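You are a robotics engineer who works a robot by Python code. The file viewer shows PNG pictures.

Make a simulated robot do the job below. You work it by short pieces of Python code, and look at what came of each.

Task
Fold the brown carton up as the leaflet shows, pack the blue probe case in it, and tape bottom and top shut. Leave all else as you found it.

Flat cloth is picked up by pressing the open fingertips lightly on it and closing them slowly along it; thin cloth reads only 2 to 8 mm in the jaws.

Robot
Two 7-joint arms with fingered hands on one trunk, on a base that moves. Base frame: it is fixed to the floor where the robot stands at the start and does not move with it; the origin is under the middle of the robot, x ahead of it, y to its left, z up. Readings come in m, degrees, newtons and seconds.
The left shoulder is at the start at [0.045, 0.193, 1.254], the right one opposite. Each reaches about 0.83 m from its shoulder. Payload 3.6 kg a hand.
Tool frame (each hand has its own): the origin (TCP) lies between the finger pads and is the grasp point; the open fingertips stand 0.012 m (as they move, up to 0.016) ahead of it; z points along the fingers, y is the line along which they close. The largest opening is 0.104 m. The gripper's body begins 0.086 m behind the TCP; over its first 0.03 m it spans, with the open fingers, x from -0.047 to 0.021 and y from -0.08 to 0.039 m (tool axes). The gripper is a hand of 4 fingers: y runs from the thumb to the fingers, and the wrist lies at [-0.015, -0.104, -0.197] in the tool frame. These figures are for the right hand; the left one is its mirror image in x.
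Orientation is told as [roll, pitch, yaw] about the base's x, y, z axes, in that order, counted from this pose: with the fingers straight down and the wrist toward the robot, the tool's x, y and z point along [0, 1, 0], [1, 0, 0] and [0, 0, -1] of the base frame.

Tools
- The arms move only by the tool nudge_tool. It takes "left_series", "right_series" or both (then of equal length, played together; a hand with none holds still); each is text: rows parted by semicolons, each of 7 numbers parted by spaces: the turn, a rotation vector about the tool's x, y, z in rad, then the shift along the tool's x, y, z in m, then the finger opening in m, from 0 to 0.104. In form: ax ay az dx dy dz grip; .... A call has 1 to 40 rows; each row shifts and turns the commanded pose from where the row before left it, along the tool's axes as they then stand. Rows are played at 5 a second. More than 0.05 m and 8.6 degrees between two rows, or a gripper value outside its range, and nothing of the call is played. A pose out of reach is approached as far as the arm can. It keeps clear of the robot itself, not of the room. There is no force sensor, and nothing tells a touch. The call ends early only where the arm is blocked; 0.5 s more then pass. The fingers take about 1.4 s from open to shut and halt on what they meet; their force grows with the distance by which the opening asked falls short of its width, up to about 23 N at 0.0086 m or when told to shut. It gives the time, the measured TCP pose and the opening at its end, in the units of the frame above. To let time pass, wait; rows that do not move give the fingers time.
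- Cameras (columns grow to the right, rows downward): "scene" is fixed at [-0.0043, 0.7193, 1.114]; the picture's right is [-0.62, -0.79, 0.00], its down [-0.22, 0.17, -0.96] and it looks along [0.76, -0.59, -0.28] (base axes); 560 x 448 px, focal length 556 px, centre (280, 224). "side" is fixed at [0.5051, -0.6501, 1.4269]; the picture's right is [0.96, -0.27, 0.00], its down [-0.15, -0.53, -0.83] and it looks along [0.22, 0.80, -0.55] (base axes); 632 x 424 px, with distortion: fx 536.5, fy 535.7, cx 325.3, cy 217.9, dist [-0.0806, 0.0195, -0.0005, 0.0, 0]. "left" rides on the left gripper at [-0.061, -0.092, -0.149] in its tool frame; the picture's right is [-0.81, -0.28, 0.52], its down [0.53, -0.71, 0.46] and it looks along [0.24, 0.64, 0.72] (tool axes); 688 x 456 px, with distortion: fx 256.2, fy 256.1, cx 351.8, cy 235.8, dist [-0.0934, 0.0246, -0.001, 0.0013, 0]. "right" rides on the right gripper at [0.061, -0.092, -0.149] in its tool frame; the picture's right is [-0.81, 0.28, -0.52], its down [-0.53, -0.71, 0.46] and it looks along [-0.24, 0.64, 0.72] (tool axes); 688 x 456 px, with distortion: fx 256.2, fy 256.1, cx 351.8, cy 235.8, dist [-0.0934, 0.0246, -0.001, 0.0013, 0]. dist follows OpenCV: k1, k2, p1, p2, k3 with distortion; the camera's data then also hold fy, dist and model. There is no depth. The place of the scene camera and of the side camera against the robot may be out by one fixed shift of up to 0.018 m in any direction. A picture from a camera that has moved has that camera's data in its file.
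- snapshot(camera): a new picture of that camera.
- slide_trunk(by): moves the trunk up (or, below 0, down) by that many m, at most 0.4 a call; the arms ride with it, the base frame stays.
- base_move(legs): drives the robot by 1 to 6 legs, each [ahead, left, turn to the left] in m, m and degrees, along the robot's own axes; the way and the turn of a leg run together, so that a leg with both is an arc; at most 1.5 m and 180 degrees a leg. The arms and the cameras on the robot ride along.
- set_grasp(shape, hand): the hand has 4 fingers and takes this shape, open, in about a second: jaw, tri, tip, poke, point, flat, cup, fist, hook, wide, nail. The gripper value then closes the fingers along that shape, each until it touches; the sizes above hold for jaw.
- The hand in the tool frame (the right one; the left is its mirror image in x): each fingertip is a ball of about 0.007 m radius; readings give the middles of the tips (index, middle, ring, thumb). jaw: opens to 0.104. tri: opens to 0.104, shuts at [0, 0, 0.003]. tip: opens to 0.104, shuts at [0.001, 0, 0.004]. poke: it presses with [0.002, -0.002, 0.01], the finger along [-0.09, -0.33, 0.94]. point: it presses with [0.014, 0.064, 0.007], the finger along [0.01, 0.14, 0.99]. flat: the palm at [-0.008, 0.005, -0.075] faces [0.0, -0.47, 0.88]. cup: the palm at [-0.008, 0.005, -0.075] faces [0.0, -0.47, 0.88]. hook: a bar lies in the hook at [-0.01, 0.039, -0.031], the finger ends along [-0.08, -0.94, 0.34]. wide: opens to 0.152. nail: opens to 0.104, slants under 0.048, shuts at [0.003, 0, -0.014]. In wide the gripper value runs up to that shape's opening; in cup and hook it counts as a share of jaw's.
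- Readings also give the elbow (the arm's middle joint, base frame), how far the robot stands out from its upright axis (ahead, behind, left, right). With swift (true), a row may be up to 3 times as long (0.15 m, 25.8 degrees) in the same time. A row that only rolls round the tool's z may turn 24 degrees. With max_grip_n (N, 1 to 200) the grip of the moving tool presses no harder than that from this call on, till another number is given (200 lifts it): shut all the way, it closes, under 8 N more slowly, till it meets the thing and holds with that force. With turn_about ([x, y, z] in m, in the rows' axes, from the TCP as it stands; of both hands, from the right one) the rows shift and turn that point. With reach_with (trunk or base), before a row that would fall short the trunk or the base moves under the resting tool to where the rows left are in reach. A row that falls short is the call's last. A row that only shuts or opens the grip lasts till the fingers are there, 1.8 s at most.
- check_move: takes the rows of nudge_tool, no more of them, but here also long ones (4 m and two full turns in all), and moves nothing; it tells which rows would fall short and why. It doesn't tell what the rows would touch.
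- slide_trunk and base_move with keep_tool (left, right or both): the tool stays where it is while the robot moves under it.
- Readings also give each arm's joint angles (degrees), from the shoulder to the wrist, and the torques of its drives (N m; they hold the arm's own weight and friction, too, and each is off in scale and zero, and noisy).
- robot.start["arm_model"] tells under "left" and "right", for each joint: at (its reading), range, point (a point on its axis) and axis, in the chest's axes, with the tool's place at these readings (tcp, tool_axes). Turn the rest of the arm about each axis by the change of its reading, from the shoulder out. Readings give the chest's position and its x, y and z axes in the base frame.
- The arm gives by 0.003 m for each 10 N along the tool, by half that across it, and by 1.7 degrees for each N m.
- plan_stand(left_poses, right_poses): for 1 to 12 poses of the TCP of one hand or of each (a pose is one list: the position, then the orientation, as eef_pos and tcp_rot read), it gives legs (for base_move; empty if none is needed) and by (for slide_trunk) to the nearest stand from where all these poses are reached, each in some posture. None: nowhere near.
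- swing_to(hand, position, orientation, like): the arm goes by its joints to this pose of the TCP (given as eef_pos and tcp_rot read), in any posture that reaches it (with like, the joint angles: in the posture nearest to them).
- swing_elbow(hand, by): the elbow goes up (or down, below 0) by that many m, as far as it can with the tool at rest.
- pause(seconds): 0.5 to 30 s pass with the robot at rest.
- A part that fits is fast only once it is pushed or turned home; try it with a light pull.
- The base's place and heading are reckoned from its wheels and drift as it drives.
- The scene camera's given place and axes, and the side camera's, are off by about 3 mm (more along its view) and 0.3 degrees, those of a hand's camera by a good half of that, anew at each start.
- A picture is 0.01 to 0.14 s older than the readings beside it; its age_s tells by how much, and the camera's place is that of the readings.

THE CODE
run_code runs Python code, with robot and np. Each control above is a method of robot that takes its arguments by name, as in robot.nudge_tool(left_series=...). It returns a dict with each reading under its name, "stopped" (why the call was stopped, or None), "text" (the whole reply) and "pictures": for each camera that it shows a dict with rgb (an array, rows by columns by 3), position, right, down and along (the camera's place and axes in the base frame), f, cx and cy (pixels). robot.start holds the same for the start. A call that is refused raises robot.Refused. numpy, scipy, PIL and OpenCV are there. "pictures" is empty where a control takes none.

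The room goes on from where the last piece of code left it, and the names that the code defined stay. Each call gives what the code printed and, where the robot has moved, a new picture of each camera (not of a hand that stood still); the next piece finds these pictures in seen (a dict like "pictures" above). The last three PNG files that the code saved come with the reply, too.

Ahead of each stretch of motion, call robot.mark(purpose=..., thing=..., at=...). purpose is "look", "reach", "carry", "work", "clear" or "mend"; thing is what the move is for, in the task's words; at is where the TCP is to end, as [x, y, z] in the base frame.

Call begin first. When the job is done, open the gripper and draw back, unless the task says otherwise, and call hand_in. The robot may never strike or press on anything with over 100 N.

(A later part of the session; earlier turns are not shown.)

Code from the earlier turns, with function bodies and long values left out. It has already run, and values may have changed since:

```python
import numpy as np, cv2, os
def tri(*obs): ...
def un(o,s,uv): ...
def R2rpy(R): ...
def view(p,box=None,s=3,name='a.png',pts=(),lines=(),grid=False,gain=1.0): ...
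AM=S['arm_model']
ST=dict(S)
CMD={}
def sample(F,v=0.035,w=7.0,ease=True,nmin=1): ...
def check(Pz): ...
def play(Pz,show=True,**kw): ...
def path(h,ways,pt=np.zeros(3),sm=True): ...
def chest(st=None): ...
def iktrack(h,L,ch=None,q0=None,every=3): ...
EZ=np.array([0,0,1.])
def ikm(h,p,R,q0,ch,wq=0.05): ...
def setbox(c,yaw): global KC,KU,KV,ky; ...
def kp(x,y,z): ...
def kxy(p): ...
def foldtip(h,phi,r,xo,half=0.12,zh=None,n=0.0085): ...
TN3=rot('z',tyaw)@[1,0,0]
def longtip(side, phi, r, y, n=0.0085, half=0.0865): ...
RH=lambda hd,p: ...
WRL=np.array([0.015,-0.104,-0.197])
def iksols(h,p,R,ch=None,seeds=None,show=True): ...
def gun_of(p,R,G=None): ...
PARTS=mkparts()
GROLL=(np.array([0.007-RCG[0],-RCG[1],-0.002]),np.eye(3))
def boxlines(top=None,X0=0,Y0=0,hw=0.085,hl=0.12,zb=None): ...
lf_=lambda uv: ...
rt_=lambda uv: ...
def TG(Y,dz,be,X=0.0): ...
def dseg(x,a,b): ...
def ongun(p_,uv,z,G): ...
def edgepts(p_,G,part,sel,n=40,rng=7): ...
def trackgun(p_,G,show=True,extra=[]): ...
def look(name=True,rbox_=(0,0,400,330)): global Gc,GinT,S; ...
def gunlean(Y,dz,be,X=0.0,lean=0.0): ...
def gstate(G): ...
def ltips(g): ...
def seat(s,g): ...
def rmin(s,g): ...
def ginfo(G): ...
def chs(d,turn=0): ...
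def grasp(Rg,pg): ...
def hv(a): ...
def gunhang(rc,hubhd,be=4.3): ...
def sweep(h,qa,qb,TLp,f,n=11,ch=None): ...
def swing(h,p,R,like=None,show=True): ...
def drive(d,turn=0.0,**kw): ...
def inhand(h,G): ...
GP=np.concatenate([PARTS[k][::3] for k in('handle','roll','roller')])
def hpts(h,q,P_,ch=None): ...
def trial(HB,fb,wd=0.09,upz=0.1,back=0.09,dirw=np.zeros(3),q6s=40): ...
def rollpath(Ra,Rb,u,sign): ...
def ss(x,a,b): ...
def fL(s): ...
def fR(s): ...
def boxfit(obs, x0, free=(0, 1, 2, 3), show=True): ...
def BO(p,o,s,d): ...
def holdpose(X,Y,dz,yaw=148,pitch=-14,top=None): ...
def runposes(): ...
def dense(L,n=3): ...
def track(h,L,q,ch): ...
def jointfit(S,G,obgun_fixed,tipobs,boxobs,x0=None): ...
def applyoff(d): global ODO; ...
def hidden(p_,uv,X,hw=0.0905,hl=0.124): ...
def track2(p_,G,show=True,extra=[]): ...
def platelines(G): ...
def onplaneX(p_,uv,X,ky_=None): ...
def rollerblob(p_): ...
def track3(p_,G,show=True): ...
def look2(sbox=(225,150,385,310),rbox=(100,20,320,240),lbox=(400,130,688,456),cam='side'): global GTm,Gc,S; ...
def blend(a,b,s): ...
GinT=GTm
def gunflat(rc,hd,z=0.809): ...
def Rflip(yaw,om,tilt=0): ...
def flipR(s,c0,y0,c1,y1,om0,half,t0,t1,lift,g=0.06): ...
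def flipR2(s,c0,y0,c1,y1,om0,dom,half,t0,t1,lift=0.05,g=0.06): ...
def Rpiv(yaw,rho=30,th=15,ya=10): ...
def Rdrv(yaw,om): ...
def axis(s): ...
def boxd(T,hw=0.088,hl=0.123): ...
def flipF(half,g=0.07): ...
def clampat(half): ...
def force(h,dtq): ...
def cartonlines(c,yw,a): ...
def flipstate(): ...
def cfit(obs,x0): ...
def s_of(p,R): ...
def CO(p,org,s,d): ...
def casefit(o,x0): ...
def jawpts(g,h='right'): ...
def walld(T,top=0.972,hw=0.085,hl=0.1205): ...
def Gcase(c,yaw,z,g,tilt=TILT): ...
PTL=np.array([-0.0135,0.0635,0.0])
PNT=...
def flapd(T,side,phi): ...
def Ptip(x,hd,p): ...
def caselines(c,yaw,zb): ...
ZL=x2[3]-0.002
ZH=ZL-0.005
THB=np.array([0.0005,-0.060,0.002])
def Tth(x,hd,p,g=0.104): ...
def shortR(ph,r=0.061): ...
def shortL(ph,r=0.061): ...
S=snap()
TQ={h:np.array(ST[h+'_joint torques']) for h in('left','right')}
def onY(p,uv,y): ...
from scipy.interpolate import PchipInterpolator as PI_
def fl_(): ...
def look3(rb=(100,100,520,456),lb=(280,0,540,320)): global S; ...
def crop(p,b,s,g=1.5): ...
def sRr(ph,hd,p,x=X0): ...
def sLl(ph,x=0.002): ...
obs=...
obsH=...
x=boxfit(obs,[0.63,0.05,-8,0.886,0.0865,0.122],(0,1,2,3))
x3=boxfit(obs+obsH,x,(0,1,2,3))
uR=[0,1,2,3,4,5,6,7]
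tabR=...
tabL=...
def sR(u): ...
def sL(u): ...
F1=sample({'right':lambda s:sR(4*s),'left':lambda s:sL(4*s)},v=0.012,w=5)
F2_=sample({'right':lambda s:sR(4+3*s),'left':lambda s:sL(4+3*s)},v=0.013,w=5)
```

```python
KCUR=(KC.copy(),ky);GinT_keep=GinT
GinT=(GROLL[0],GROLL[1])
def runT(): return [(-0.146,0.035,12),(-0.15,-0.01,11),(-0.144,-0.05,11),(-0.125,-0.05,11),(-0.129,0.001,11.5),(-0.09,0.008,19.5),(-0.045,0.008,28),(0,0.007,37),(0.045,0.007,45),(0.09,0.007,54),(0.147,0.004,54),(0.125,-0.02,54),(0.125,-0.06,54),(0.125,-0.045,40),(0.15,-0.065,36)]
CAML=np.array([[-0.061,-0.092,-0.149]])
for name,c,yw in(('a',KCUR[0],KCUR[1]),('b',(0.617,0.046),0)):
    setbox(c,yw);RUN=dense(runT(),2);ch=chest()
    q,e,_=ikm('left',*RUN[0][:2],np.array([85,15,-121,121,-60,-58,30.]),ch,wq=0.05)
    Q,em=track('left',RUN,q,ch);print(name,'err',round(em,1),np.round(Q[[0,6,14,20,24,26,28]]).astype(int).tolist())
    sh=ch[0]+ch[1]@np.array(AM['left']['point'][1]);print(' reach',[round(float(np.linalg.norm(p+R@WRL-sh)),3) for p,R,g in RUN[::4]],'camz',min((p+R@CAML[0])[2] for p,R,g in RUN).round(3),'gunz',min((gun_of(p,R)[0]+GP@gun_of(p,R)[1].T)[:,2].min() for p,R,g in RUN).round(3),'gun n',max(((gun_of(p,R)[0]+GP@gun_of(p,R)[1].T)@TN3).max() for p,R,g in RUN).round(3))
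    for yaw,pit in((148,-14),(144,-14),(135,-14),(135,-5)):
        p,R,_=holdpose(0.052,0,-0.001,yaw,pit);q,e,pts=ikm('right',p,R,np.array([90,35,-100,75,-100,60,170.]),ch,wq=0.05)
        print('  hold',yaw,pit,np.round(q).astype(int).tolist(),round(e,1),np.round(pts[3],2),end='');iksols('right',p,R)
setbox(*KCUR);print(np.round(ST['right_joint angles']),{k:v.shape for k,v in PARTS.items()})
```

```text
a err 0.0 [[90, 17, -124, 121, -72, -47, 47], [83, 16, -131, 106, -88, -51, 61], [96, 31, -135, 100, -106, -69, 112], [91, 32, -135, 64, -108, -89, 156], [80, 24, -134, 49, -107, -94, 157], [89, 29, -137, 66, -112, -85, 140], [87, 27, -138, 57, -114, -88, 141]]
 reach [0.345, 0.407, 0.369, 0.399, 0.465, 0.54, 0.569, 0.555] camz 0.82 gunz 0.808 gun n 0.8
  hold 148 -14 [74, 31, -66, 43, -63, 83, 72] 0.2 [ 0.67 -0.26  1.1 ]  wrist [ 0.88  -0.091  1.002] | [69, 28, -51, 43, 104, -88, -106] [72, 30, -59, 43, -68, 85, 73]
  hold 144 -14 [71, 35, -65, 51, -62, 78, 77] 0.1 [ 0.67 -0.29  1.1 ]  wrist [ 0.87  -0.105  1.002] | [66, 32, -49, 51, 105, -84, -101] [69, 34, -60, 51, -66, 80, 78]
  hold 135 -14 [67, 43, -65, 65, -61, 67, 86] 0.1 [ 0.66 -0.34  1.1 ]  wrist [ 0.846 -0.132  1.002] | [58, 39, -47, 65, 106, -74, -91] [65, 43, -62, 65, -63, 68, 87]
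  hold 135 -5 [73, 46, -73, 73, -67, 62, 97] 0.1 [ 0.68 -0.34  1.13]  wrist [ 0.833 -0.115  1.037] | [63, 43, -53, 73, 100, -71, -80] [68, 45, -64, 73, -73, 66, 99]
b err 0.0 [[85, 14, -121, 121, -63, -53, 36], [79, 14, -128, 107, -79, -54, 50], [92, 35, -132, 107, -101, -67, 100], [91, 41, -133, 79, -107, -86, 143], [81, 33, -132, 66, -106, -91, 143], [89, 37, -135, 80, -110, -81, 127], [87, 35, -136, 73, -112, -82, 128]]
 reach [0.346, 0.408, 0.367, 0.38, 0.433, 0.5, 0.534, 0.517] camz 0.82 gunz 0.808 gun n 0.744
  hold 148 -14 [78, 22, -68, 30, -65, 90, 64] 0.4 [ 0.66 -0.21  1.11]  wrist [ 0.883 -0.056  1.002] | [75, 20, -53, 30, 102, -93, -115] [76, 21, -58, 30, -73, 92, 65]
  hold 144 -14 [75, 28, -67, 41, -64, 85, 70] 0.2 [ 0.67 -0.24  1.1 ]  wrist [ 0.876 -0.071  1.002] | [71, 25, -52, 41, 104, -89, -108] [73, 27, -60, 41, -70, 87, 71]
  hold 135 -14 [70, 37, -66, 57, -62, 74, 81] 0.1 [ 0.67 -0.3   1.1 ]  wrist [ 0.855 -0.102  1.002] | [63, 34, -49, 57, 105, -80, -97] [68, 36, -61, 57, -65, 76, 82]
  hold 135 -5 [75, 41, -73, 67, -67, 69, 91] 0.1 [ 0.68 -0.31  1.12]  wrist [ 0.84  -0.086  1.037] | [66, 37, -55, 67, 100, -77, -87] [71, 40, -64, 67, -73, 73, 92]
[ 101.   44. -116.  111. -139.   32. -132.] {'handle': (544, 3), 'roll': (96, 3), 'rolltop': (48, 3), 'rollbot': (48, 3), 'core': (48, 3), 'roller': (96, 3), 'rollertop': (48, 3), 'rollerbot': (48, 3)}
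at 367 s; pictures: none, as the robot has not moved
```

```python
GinT=GinT_keep
setbox(kp(0.0015,-0.001,0)[:2],ky+0.3)
def nearP(ph,y=0.026,r=0.063,dn=0.0):
    return Ptip(longtip(-1,ph,r,y,0.0085+dn,0.085)-EZ*0.0015,-40,-22+20*ph/90)
ways=[Ptip(kp(-0.020,0.066,ZL+0.05),-59,-3),Ptip(kp(-0.040,0.066,ZL+0.112),-54,-6),Ptip(kp(-0.085,0.05,ZL+0.122),-47,-12),Ptip(kp(-0.116,0.034,ZL+0.10),-41,-20),nearP(0,dn=0.016)]
PN0=sample({'left':path('left',ways,pt=PTL)},v=0.025,w=6)
TR=CMD['right'][0]+jawpts(0.104)@CMD['right'][1].T
for p,R,g in PN0['left']:
    T=p+PNT@R.T;print(flapd(T,'n',1),round(np.linalg.norm(T[:,None]-TR[None],axis=2).min(),3),end=' | ')
print()
def fN(s):
    ph=np.clip((s-0.15)/0.85,0,1)*66;return nearP(ph,dn=0.016*max(0,1-s/0.15))
PN1=sample({'left':fN},v=0.012,w=5)
for ph in(0,20,40,55,66,80,90):
    p,R,g=nearP(ph);T=p+PNT@R.T;print(ph,'own',flapd(T[1:],'n',ph),'flap-right',flapd(TR,'n',ph),'L-R',round(np.linalg.norm(T[:,None]-TR[None],axis=2).min(),3))
check({'left':PN0['left']+PN1['left']});iktrack('left',PN0['left']+PN1['left'],every=5)
```

```text
(0.021, 10) 0.034 | (0.018, 10) 0.035 | (0.014, 10) 0.036 | (0.018, 10) 0.045 | (0.033, 9) 0.055 | (0.035, 0) 0.073 | (0.027, 0) 0.089 | (0.024, 0) 0.104 | (0.022, 0) 0.114 | (0.023, 0) 0.12 | (0.019, 0) 0.117 | (0.017, 0) 0.116 | 
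0 own (0.007, 4) flap-right (0.043, 18) L-R 0.1
20 own (0.015, 0) flap-right (0.038, 18) L-R 0.078
40 own (0.02, 0) flap-right (0.027, 12) L-R 0.061
55 own (0.023, 0) flap-right (0.014, 9) L-R 0.049
66 own (0.024, 0) flap-right (0.009, 9) L-R 0.044
80 own (0.025, 0) flap-right (0.005, 4) L-R 0.04
90 own (0.025, 0) flap-right (0.007, 4) L-R 0.04
20 rows; check: every row is in reach
left fingertips at the last pose, as now bent (base frame): [[0.601, 0.075, 0.917], [0.568, 0.147, 0.966], [0.577, 0.159, 0.971], [0.575, 0.097, 0.94]]
left 0 [ 80.  32. -77.  77. 102. -65. -69.] err 0.0 elbow [0.3  0.29 1.13] wrist [0.58 0.28 1.08]
left 5 [ 84.  47. -70.  98. 109. -64. -55.] err 0.0 elbow [0.23 0.33 1.17] wrist [0.52 0.29 1.17]
left 10 [ 62.  65. -69. 115. 116. -37. -65.] err 0.0 elbow [0.12 0.32 1.15] wrist [0.39 0.28 1.08]
left 15 [ 69.  57. -73. 111. 104. -39. -51.] err 0.0 elbow [0.16 0.32 1.14] wrist [0.44 0.26 1.08]
left 19 [ 77.  47. -79. 105.  91. -45. -37.] err 0.0 elbow [0.22 0.32 1.14] wrist [0.5  0.24 1.09]
at 369 s; pictures: scene, side
```

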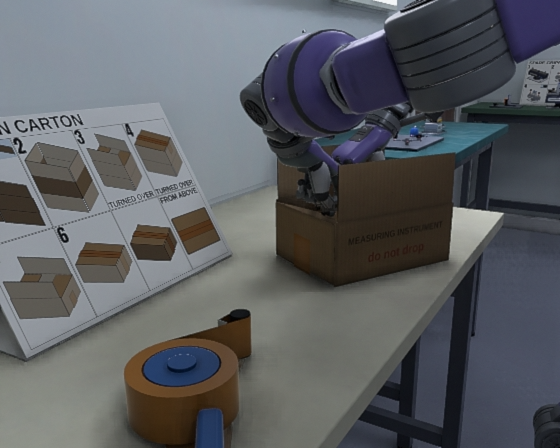

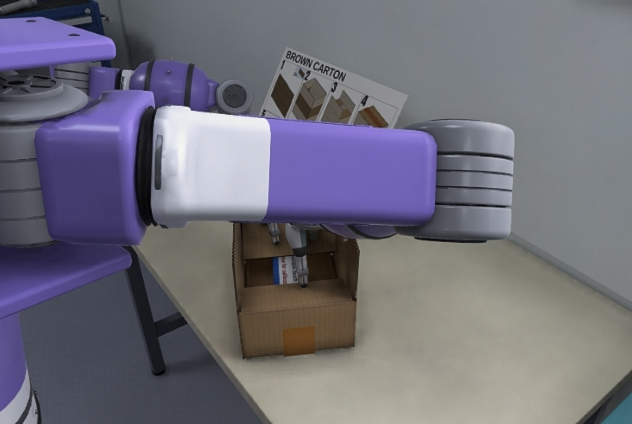

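```python
robot.mark(purpose='reach',thing='near long top flap',at=[float(v) for v in PN0['left'][-1][0]])
play(PN0,show=False);TQ['left']=np.array(ST['left_joint torques']);fl_()
robot.mark(purpose='work',thing='near long top flap',at=[float(v) for v in nearP(90)[0]])
play(PN1);fl_();look3((60,50,480,456),(260,0,560,400))
```

```text
left F [0. 0. 0.] [[-0.112, 0.025, 0.069], [-0.162, 0.1, 0.097], [-0.156, 0.112, 0.1], [-0.144, 0.048, 0.082]]
right F [3.7 3.2 0.4] [[0.012, 0.06, -0.011], [0.029, 0.06, -0.012], [0.046, 0.06, -0.009], [0.017, -0.054, -0.011]]
t 373.6
left [0.5683 0.1289 0.9106] [ -0.1  -7.6 -48.4] err mm [-3.6 -1.8  2.5] deg [-0.3 -0.1 -0.8] gap 0.0959 q [76.6, 47.7, -78.3, 105.3, 92.3, -45.2, -38.5]
right [0.6527 0.0452 0.8709] [-0.2 -0.1 82.3] err mm [2.  0.2 1.9] deg [ 0.1 -0.2  0.2] gap 0.0961 q [100.9, 43.2, -116.5, 111.1, -138.5, 32.5, -132.7]
left F [11.3 -1.8 -1.6] [[-0.035, 0.023, 0.039], [-0.078, 0.092, 0.088], [-0.071, 0.104, 0.092], [-0.065, 0.043, 0.062]]
right F [1.1 2.9 1.5] [[0.014, 0.061, -0.011], [0.032, 0.061, -0.012], [0.048, 0.061, -0.008], [0.021, -0.052, -0.01]]
at 374 s; pictures: scene, left, side, a.png, b.png, c.png
```

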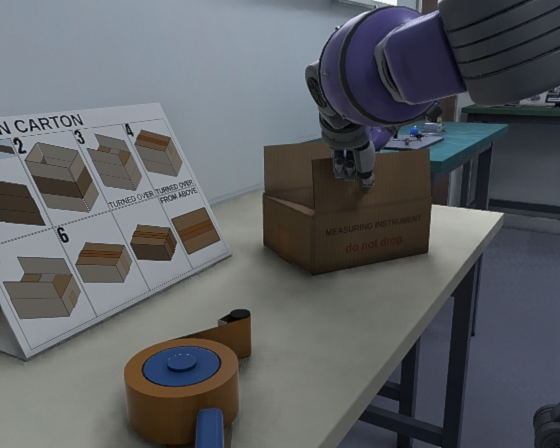

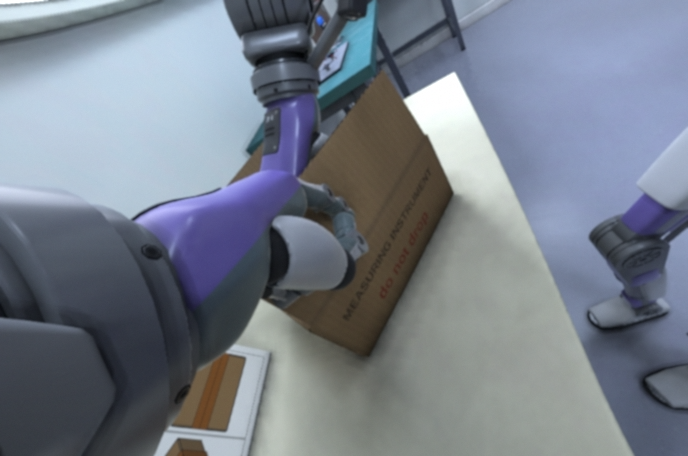

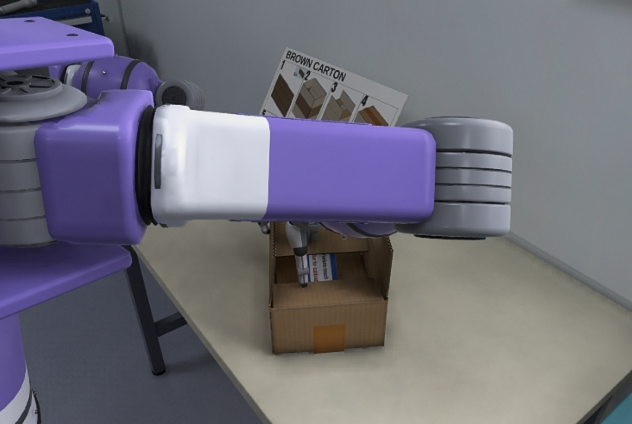

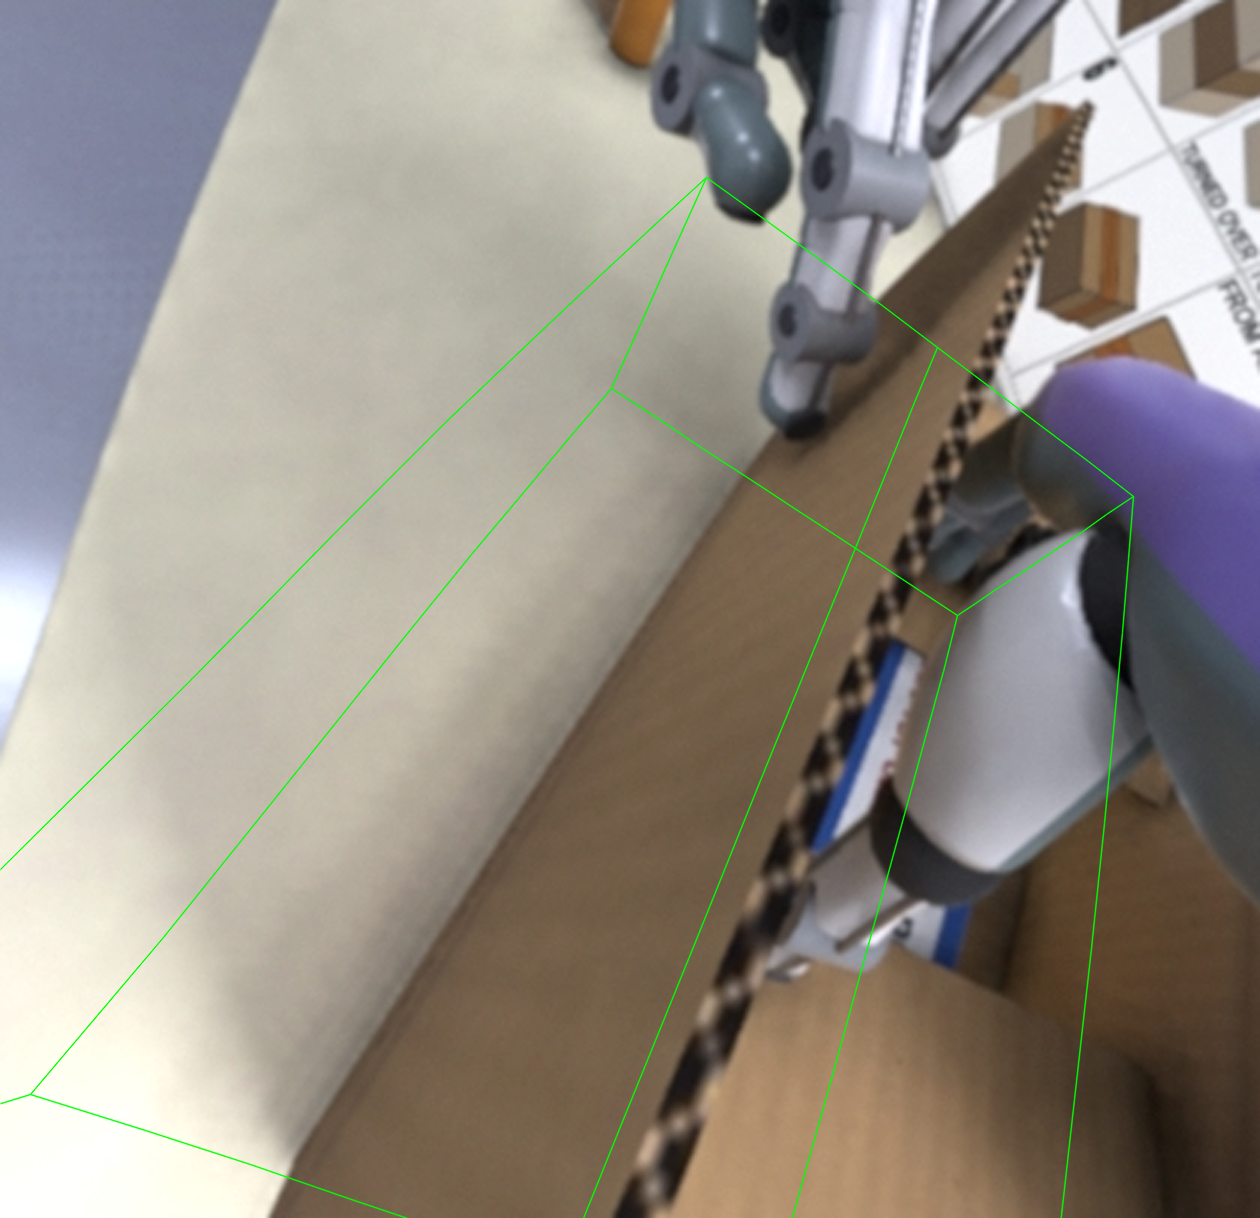

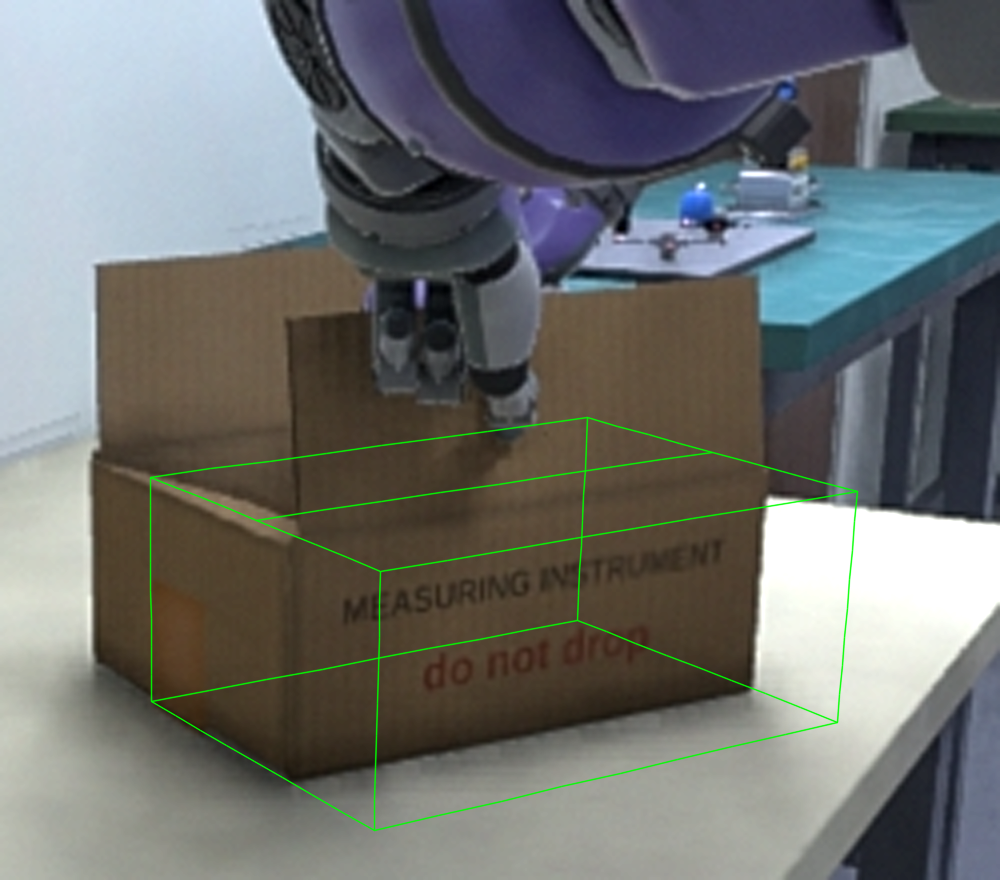

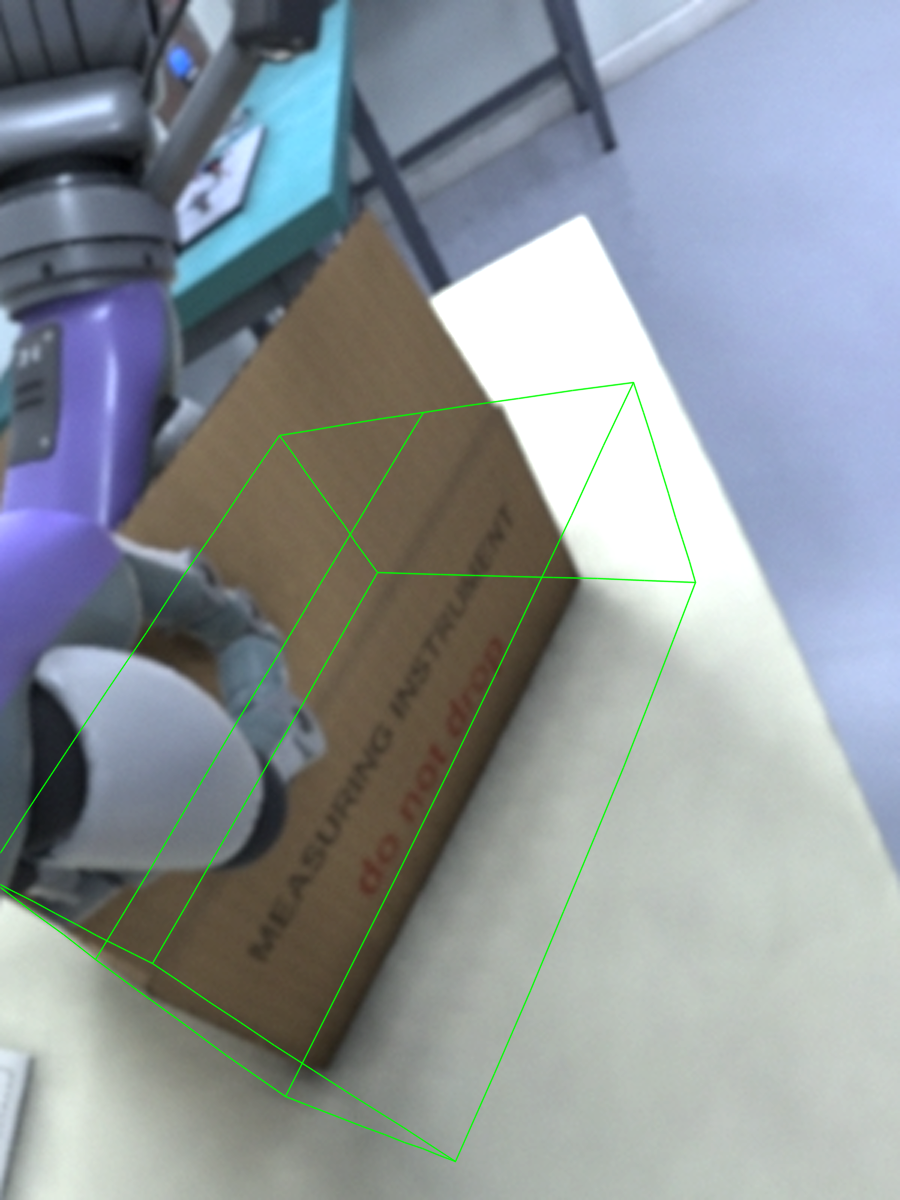

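```python
obs=BO(S['scene'],(240,80),4,{(-1,1,-.103):(292,779),(1,1,-.103):(96,661),(-1,-1,-.103):(752,687),(-1,1,0):(293,535),(1,1,0):(94,452),(-1,-1,0):(766,468)})+BO(S['side'],(0,0),1,{(-1,-1,-.103):(273,352),(1,-1,-.103):(384,345)})
obsH=BO(S['left'],(260,0),3,{(-1,1,-.103):(325,1072),(-1,-1,-.103):(579,580),(-1,1,0):(148,987),(-1,-1,0):(501,407)})
x=boxfit(obs,[0.69,0.04,-8,0.886,0.0865,0.122],(0,1,2,3));x3=boxfit(obs+obsH,x,(0,1,2,3))
setbox(x3[:2],x3[2]);fl_()
for h,P_ in(('left',PTL),('right',THB)): print(h,np.round(kxy(CMD[h][0]+CMD[h][1]@P_)-[0,0,ZH],4),R2rpy(CMD[h][1])[2]-ky)
print('flap tops',kxy(tri((S['scene'],un((240,80),4,(758,277))),(S['left'],un((260,0),3,(367,210))))[0]),kxy(tri((S['scene'],un((240,80),4,(288,319))),(S['right'],un((60,50),3,(1089,103))))[0]))
view(S['side'],(240,200,420,370),6,'a.png',gain=1.5,lines=boxlines(ZL+0.002,hw=0.0865,hl=0.122,zb=ZL-0.101))
```

```text
box [ 0.6835  0.0393 -8.7016  0.8883  0.0865  0.122 ] res [-0.4  0.6 -0.3  0.6 -0.5 -0.3  0.2 -0.4 -0.4 -1.   0.2 -1.1  0.1  1.6 -1.   0.4]
box [ 0.685   0.0361 -9.1375  0.8863  0.0865  0.122 ] res [-0.2  1.   0.7  0.9 -0.   0.4  0.4  0.3  0.6 -0.5  0.6 -0.2  1.   3.6  0.1  2.9 -0.3  2.1  0.  -1.5 -2.   2.9 -1.3 -3.4]
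left F [11.3 -1.8 -1.6] [[-0.09, 0.023, 0.039], [-0.135, 0.091, 0.088], [-0.128, 0.103, 0.092], [-0.12, 0.042, 0.062]]
right F [1.1 2.9 1.5] [[-0.041, 0.062, -0.011], [-0.024, 0.063, -0.012], [-0.008, 0.063, -0.008], [-0.032, -0.051, -0.01]]
left [-0.0858  0.0257  0.0369] -38.47457765375033
right [-0.0345 -0.0566 -0.0123] 91.22542234624969
flap tops [-0.0772 -0.1165  0.9691] [-0.0705  0.1164  0.9684]
at 374 s; pictures: a.png
```

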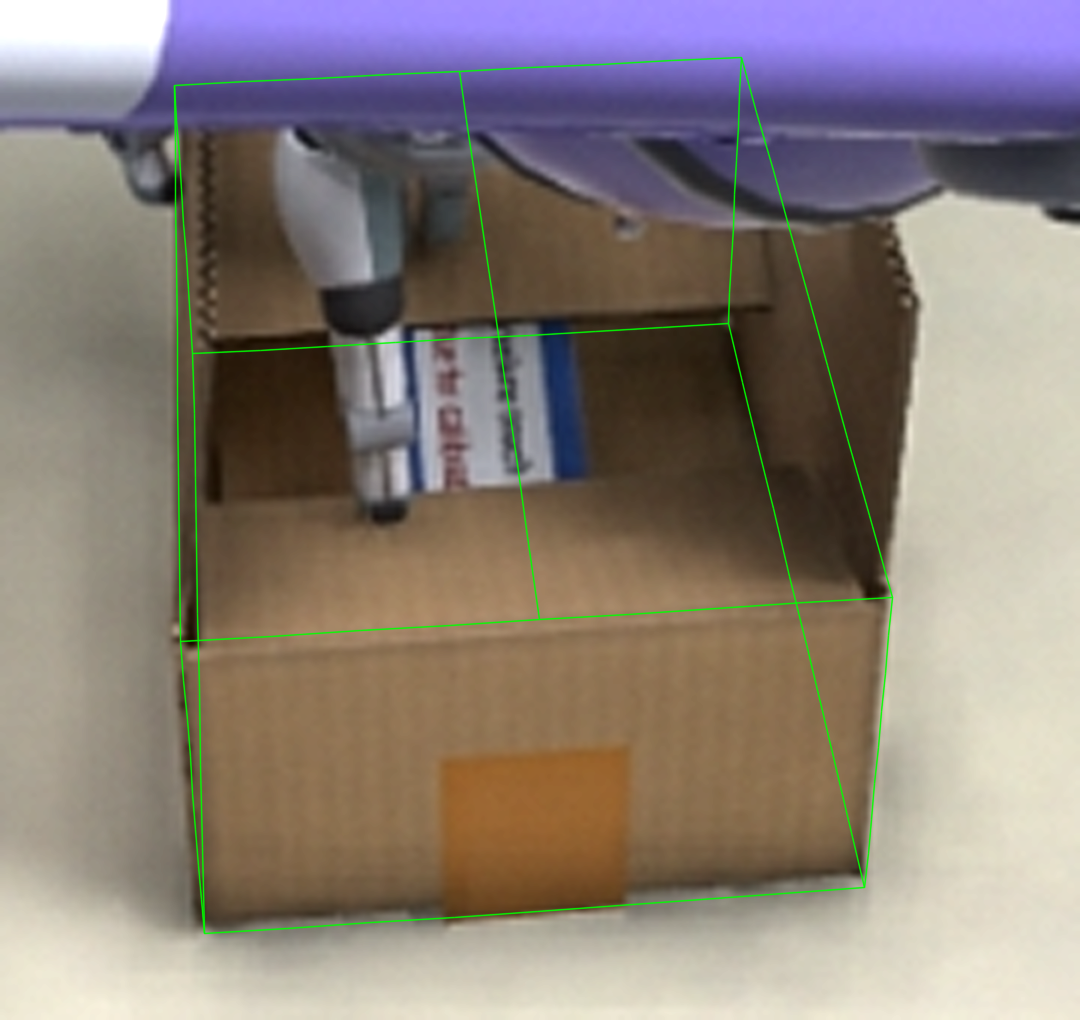

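```python
setbox((0.6845,0.037),-9.0);KA=(KC.copy(),ky)
KT=(np.array([0.615,0.046,0]),-1.0)
setbox(*KT);lpre=nearP(0,r=0.068,dn=0.018);setbox(*KA)
b=CMD['left']
def Rhold(dz,x=0.018): 
    R=RH(90,0);return (kp(x,-0.0015,ZH+dz)+EZ*0.003,R,0.104)
print(np.round(kxy(CMD['right'][0])-[0,0,ZH],4),np.round(kxy(Rhold(-0.012)[0])-[0,0,ZH],4))
fl=path('left',[(b[0]-KU*0.03+EZ*0.008,b[1],b[2]),lpre])
fr=path('right',[Rhold(-0.006,-0.02),Rhold(-0.006,0.012),Rhold(-0.013)])
PZ=sample({'left':fl,'right':lambda s:fr(ss(s,0.12,1))},v=0.02,w=5)
robot.mark(purpose='mend',thing='short top flaps of the carton',at=[float(v) for v in Rhold(-0.022)[0]])
play(PZ,show=False);TQ={h:np.array(ST[h+'_joint torques']) for h in('left','right')};fl_()
play({'right':[Rhold(-0.017),Rhold(-0.020),Rhold(-0.022)]});fl_();print(np.round(ST['right_fingertips'],3).tolist())
look3((60,50,480,456),(260,0,560,400));view(S['side'],(240,200,420,370),6,'c.png',gain=1.5,lines=boxlines(ZL+0.002,hw=0.0865,hl=0.122,zb=ZL-0.101))
```

```text
[-0.0346  0.0026 -0.0103] [ 0.018  -0.0015 -0.009 ]
left F [0. 0. 0.] [[-0.187, 0.008, 0.073], [-0.247, 0.074, 0.101], [-0.242, 0.087, 0.104], [-0.222, 0.024, 0.086]]
right F [0. 0. 0.] [[0.01, 0.057, -0.01], [0.027, 0.058, -0.012], [0.044, 0.057, -0.007], [0.016, -0.056, -0.009]]
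t 376.8
left [0.4662 0.1213 0.929 ] [ -0.2 -22.  -41.3] err mm [-2.2 -1.5  2. ] deg [-0.1  0.1 -0.4] gap 0.0959 q [58.7, 71.7, -72.4, 124.8, 108.0, -24.6, -56.5]
right [0.7019 0.0357 0.867 ] [-0.2 -0.7 81.1] err mm [-0.1  3.   6.7] deg [ 0.7 -0.3  0.1] gap 0.0929 q [104.4, 44.7, -120.8, 103.8, -129.2, 24.1, -141.8]
left F [ 1.7 -0.7 -1.8] [[-0.187, 0.008, 0.073], [-0.247, 0.073, 0.101], [-0.243, 0.087, 0.104], [-0.223, 0.024, 0.086]]
right F [ -1.7   2.9 -10.2] [[0.011, 0.06, -0.014], [0.028, 0.06, -0.014], [0.044, 0.06, -0.012], [0.018, -0.055, -0.015]]
[[0.007, 0.058, 0.003], [-0.01, 0.059, 0.002], [-0.027, 0.058, 0.0], [-0.0, -0.056, 0.002]]
at 377 s; pictures: scene, right, left, side, a.png, b.png, c.png
```

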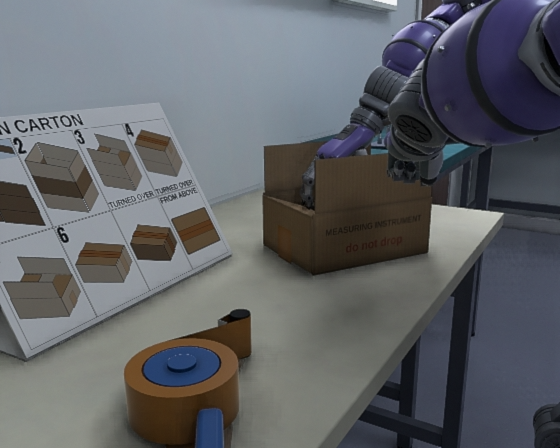

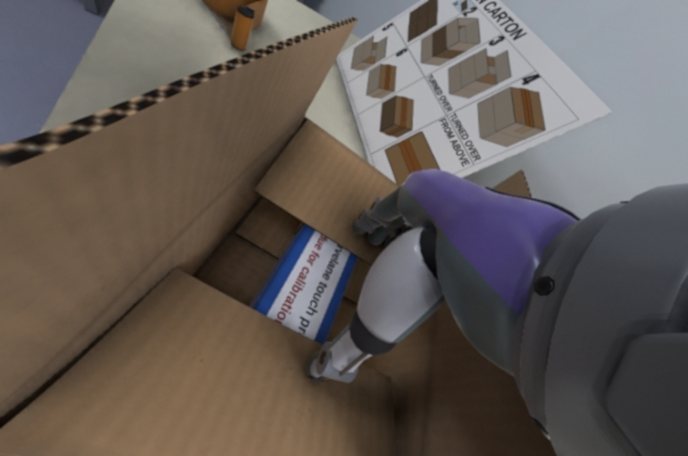

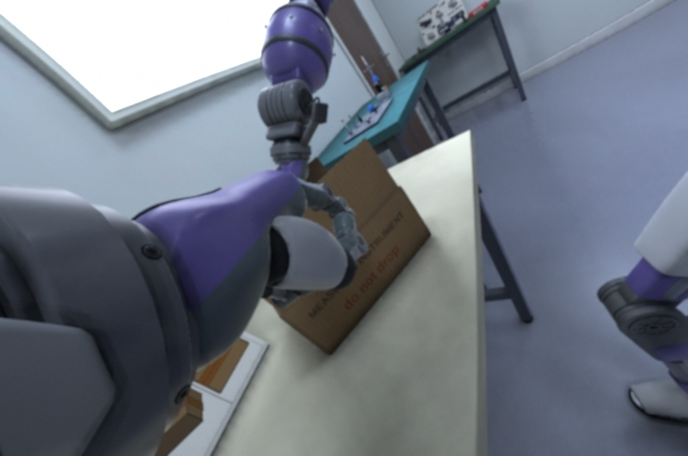

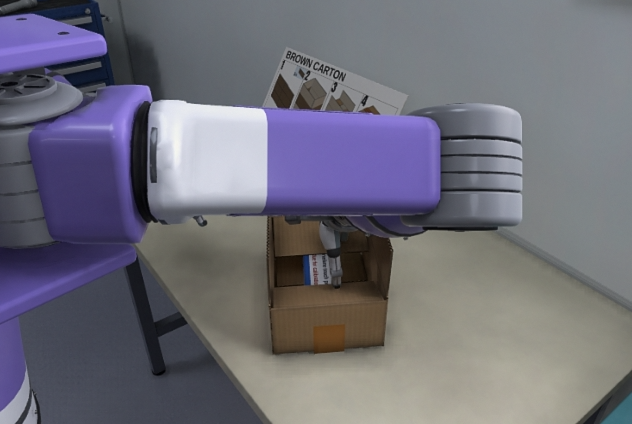

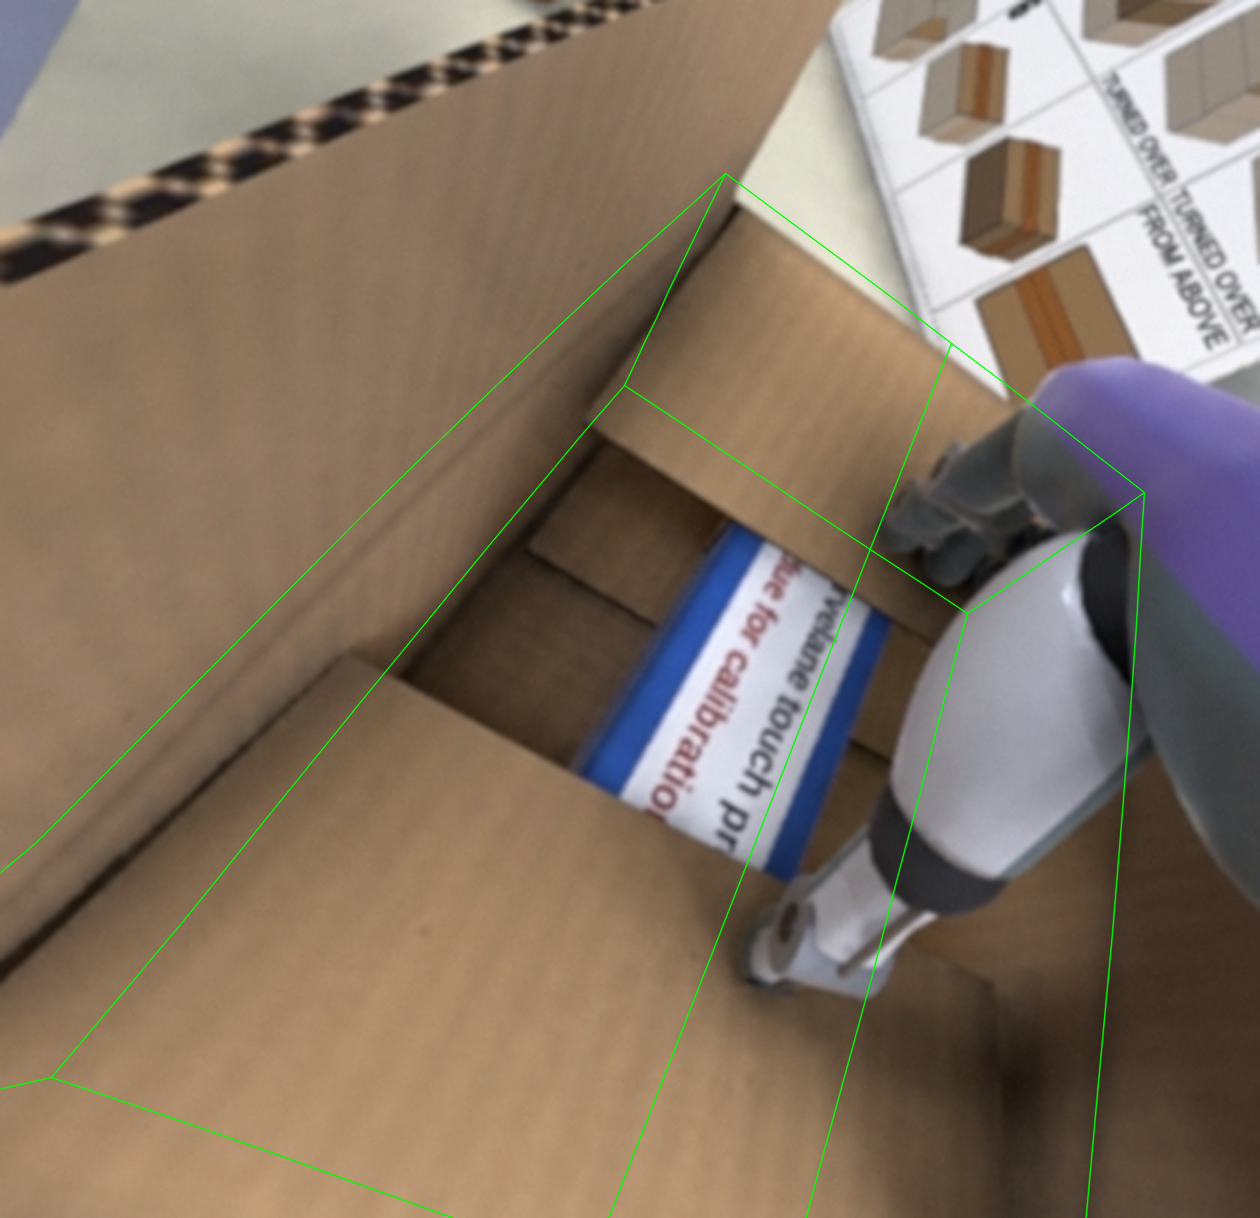

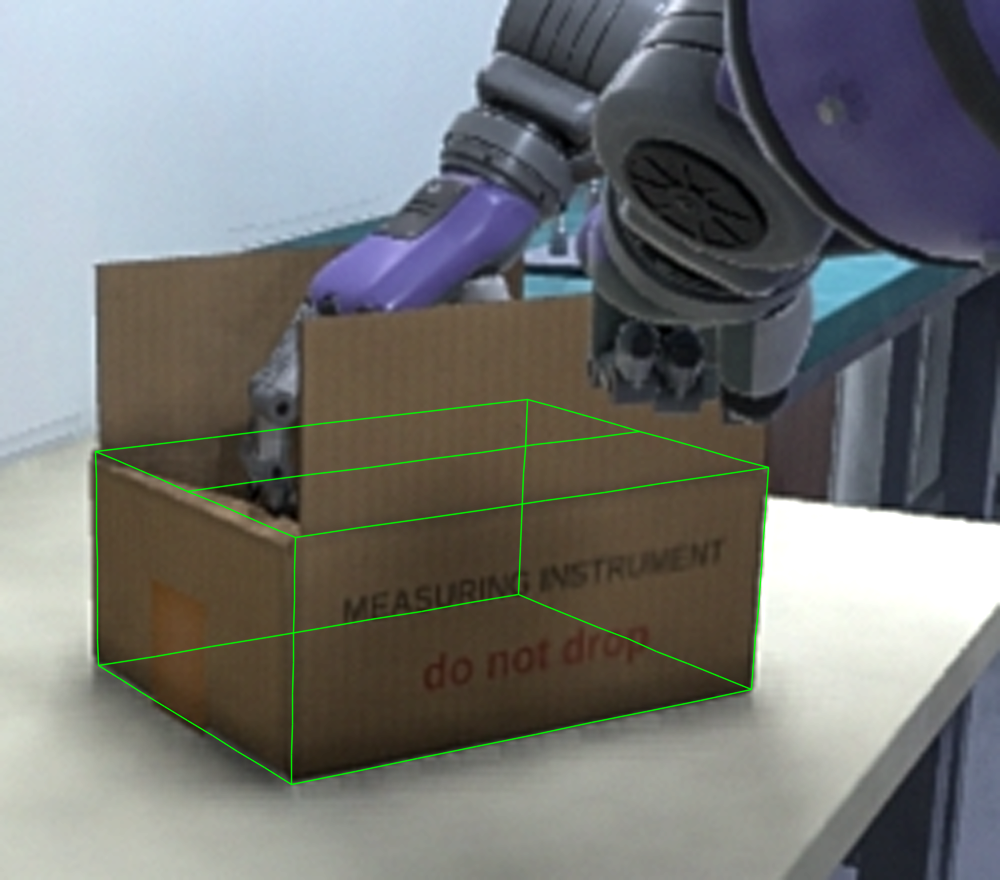

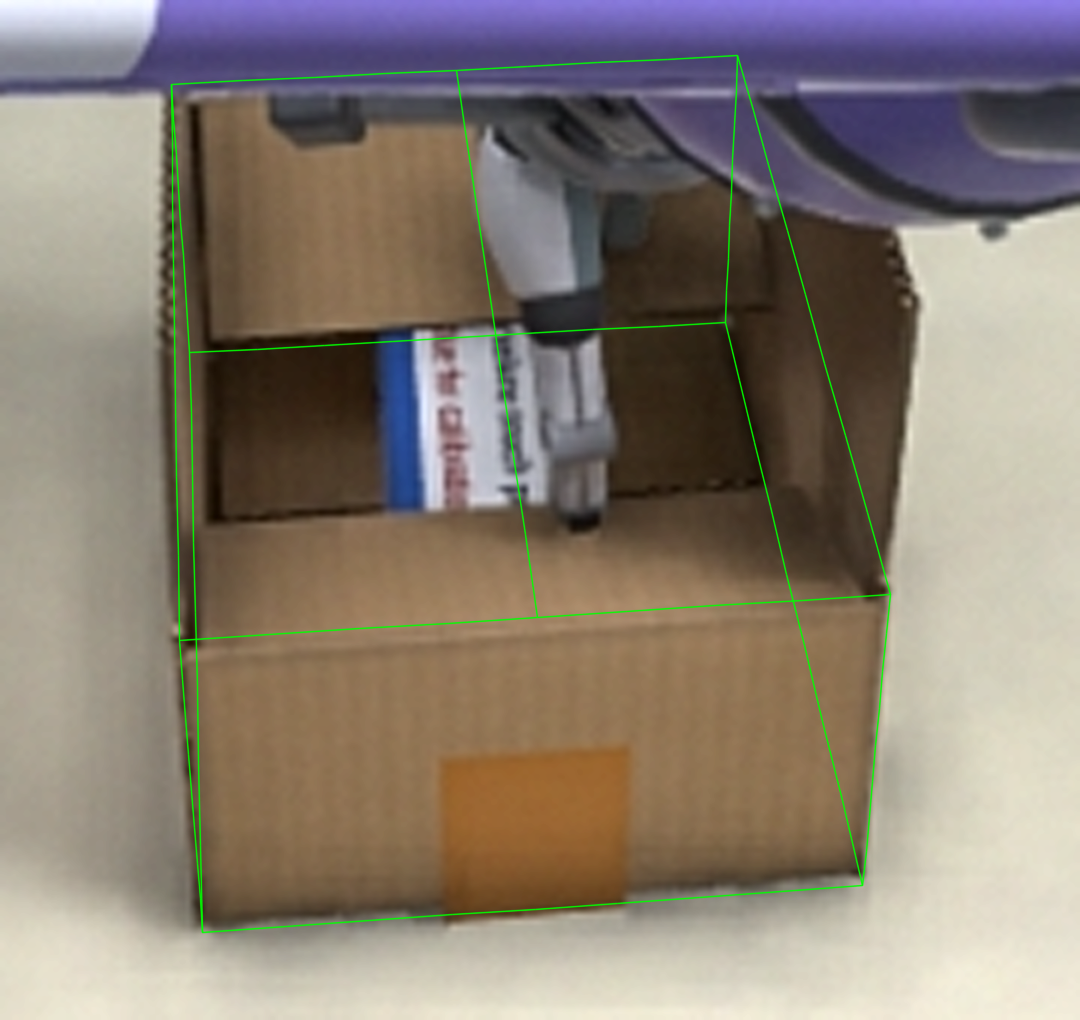

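```python
def dragF(s):
    e=s;setbox(KA[0]*(1-e)+(KT[0]-[0.003,0,0])*e,KA[1]*(1-e)+(KT[1]+1)*e);return Rhold(-0.022)
PZ=sample({'right':dragF},v=0.012,w=3);setbox(*KT)
PZ['right'].append(Rhold(-0.022))
robot.mark(purpose='mend',thing='brown carton',at=[float(v) for v in PZ['right'][-1][0]])
play(PZ);fl_();print(np.round(ST['right_fingertips'],3).tolist())
look3((60,50,480,456),(260,0,560,400));view(S['side'],(200,200,400,380),5,'c.png',gain=1.5,lines=boxlines(ZL+0.002,hw=0.0865,hl=0.122,zb=ZL-0.101))
```

```text
t 379.4
left [0.4678 0.1206 0.9294] [ -0.1 -22.  -41.3] err mm [-0.6 -2.2  2.4] deg [-0.1  0.1 -0.3] gap 0.0959 q [58.8, 71.7, -72.3, 124.9, 108.0, -24.6, -56.5]
right [0.6357 0.0443 0.8678] [-0.5 -1.  89. ] err mm [2.7 0.1 7.5] deg [ 1.  -0.5 -0. ] gap 0.0935 q [100.7, 43.1, -117.4, 111.6, -137.1, 29.0, -139.1]
left F [ 1.3 -0.3 -1.8] [[-0.113, 0.025, 0.073], [-0.163, 0.098, 0.101], [-0.157, 0.111, 0.104], [-0.146, 0.046, 0.087]]
right F [ -6.8   2.8 -10.5] [[0.014, 0.057, -0.013], [0.03, 0.057, -0.014], [0.048, 0.057, -0.01], [0.019, -0.056, -0.015]]
[[0.007, 0.058, 0.003], [-0.009, 0.058, 0.004], [-0.027, 0.058, 0.0], [0.002, -0.055, 0.002]]
at 380 s; pictures: scene, right, side, a.png, b.png, c.png
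```

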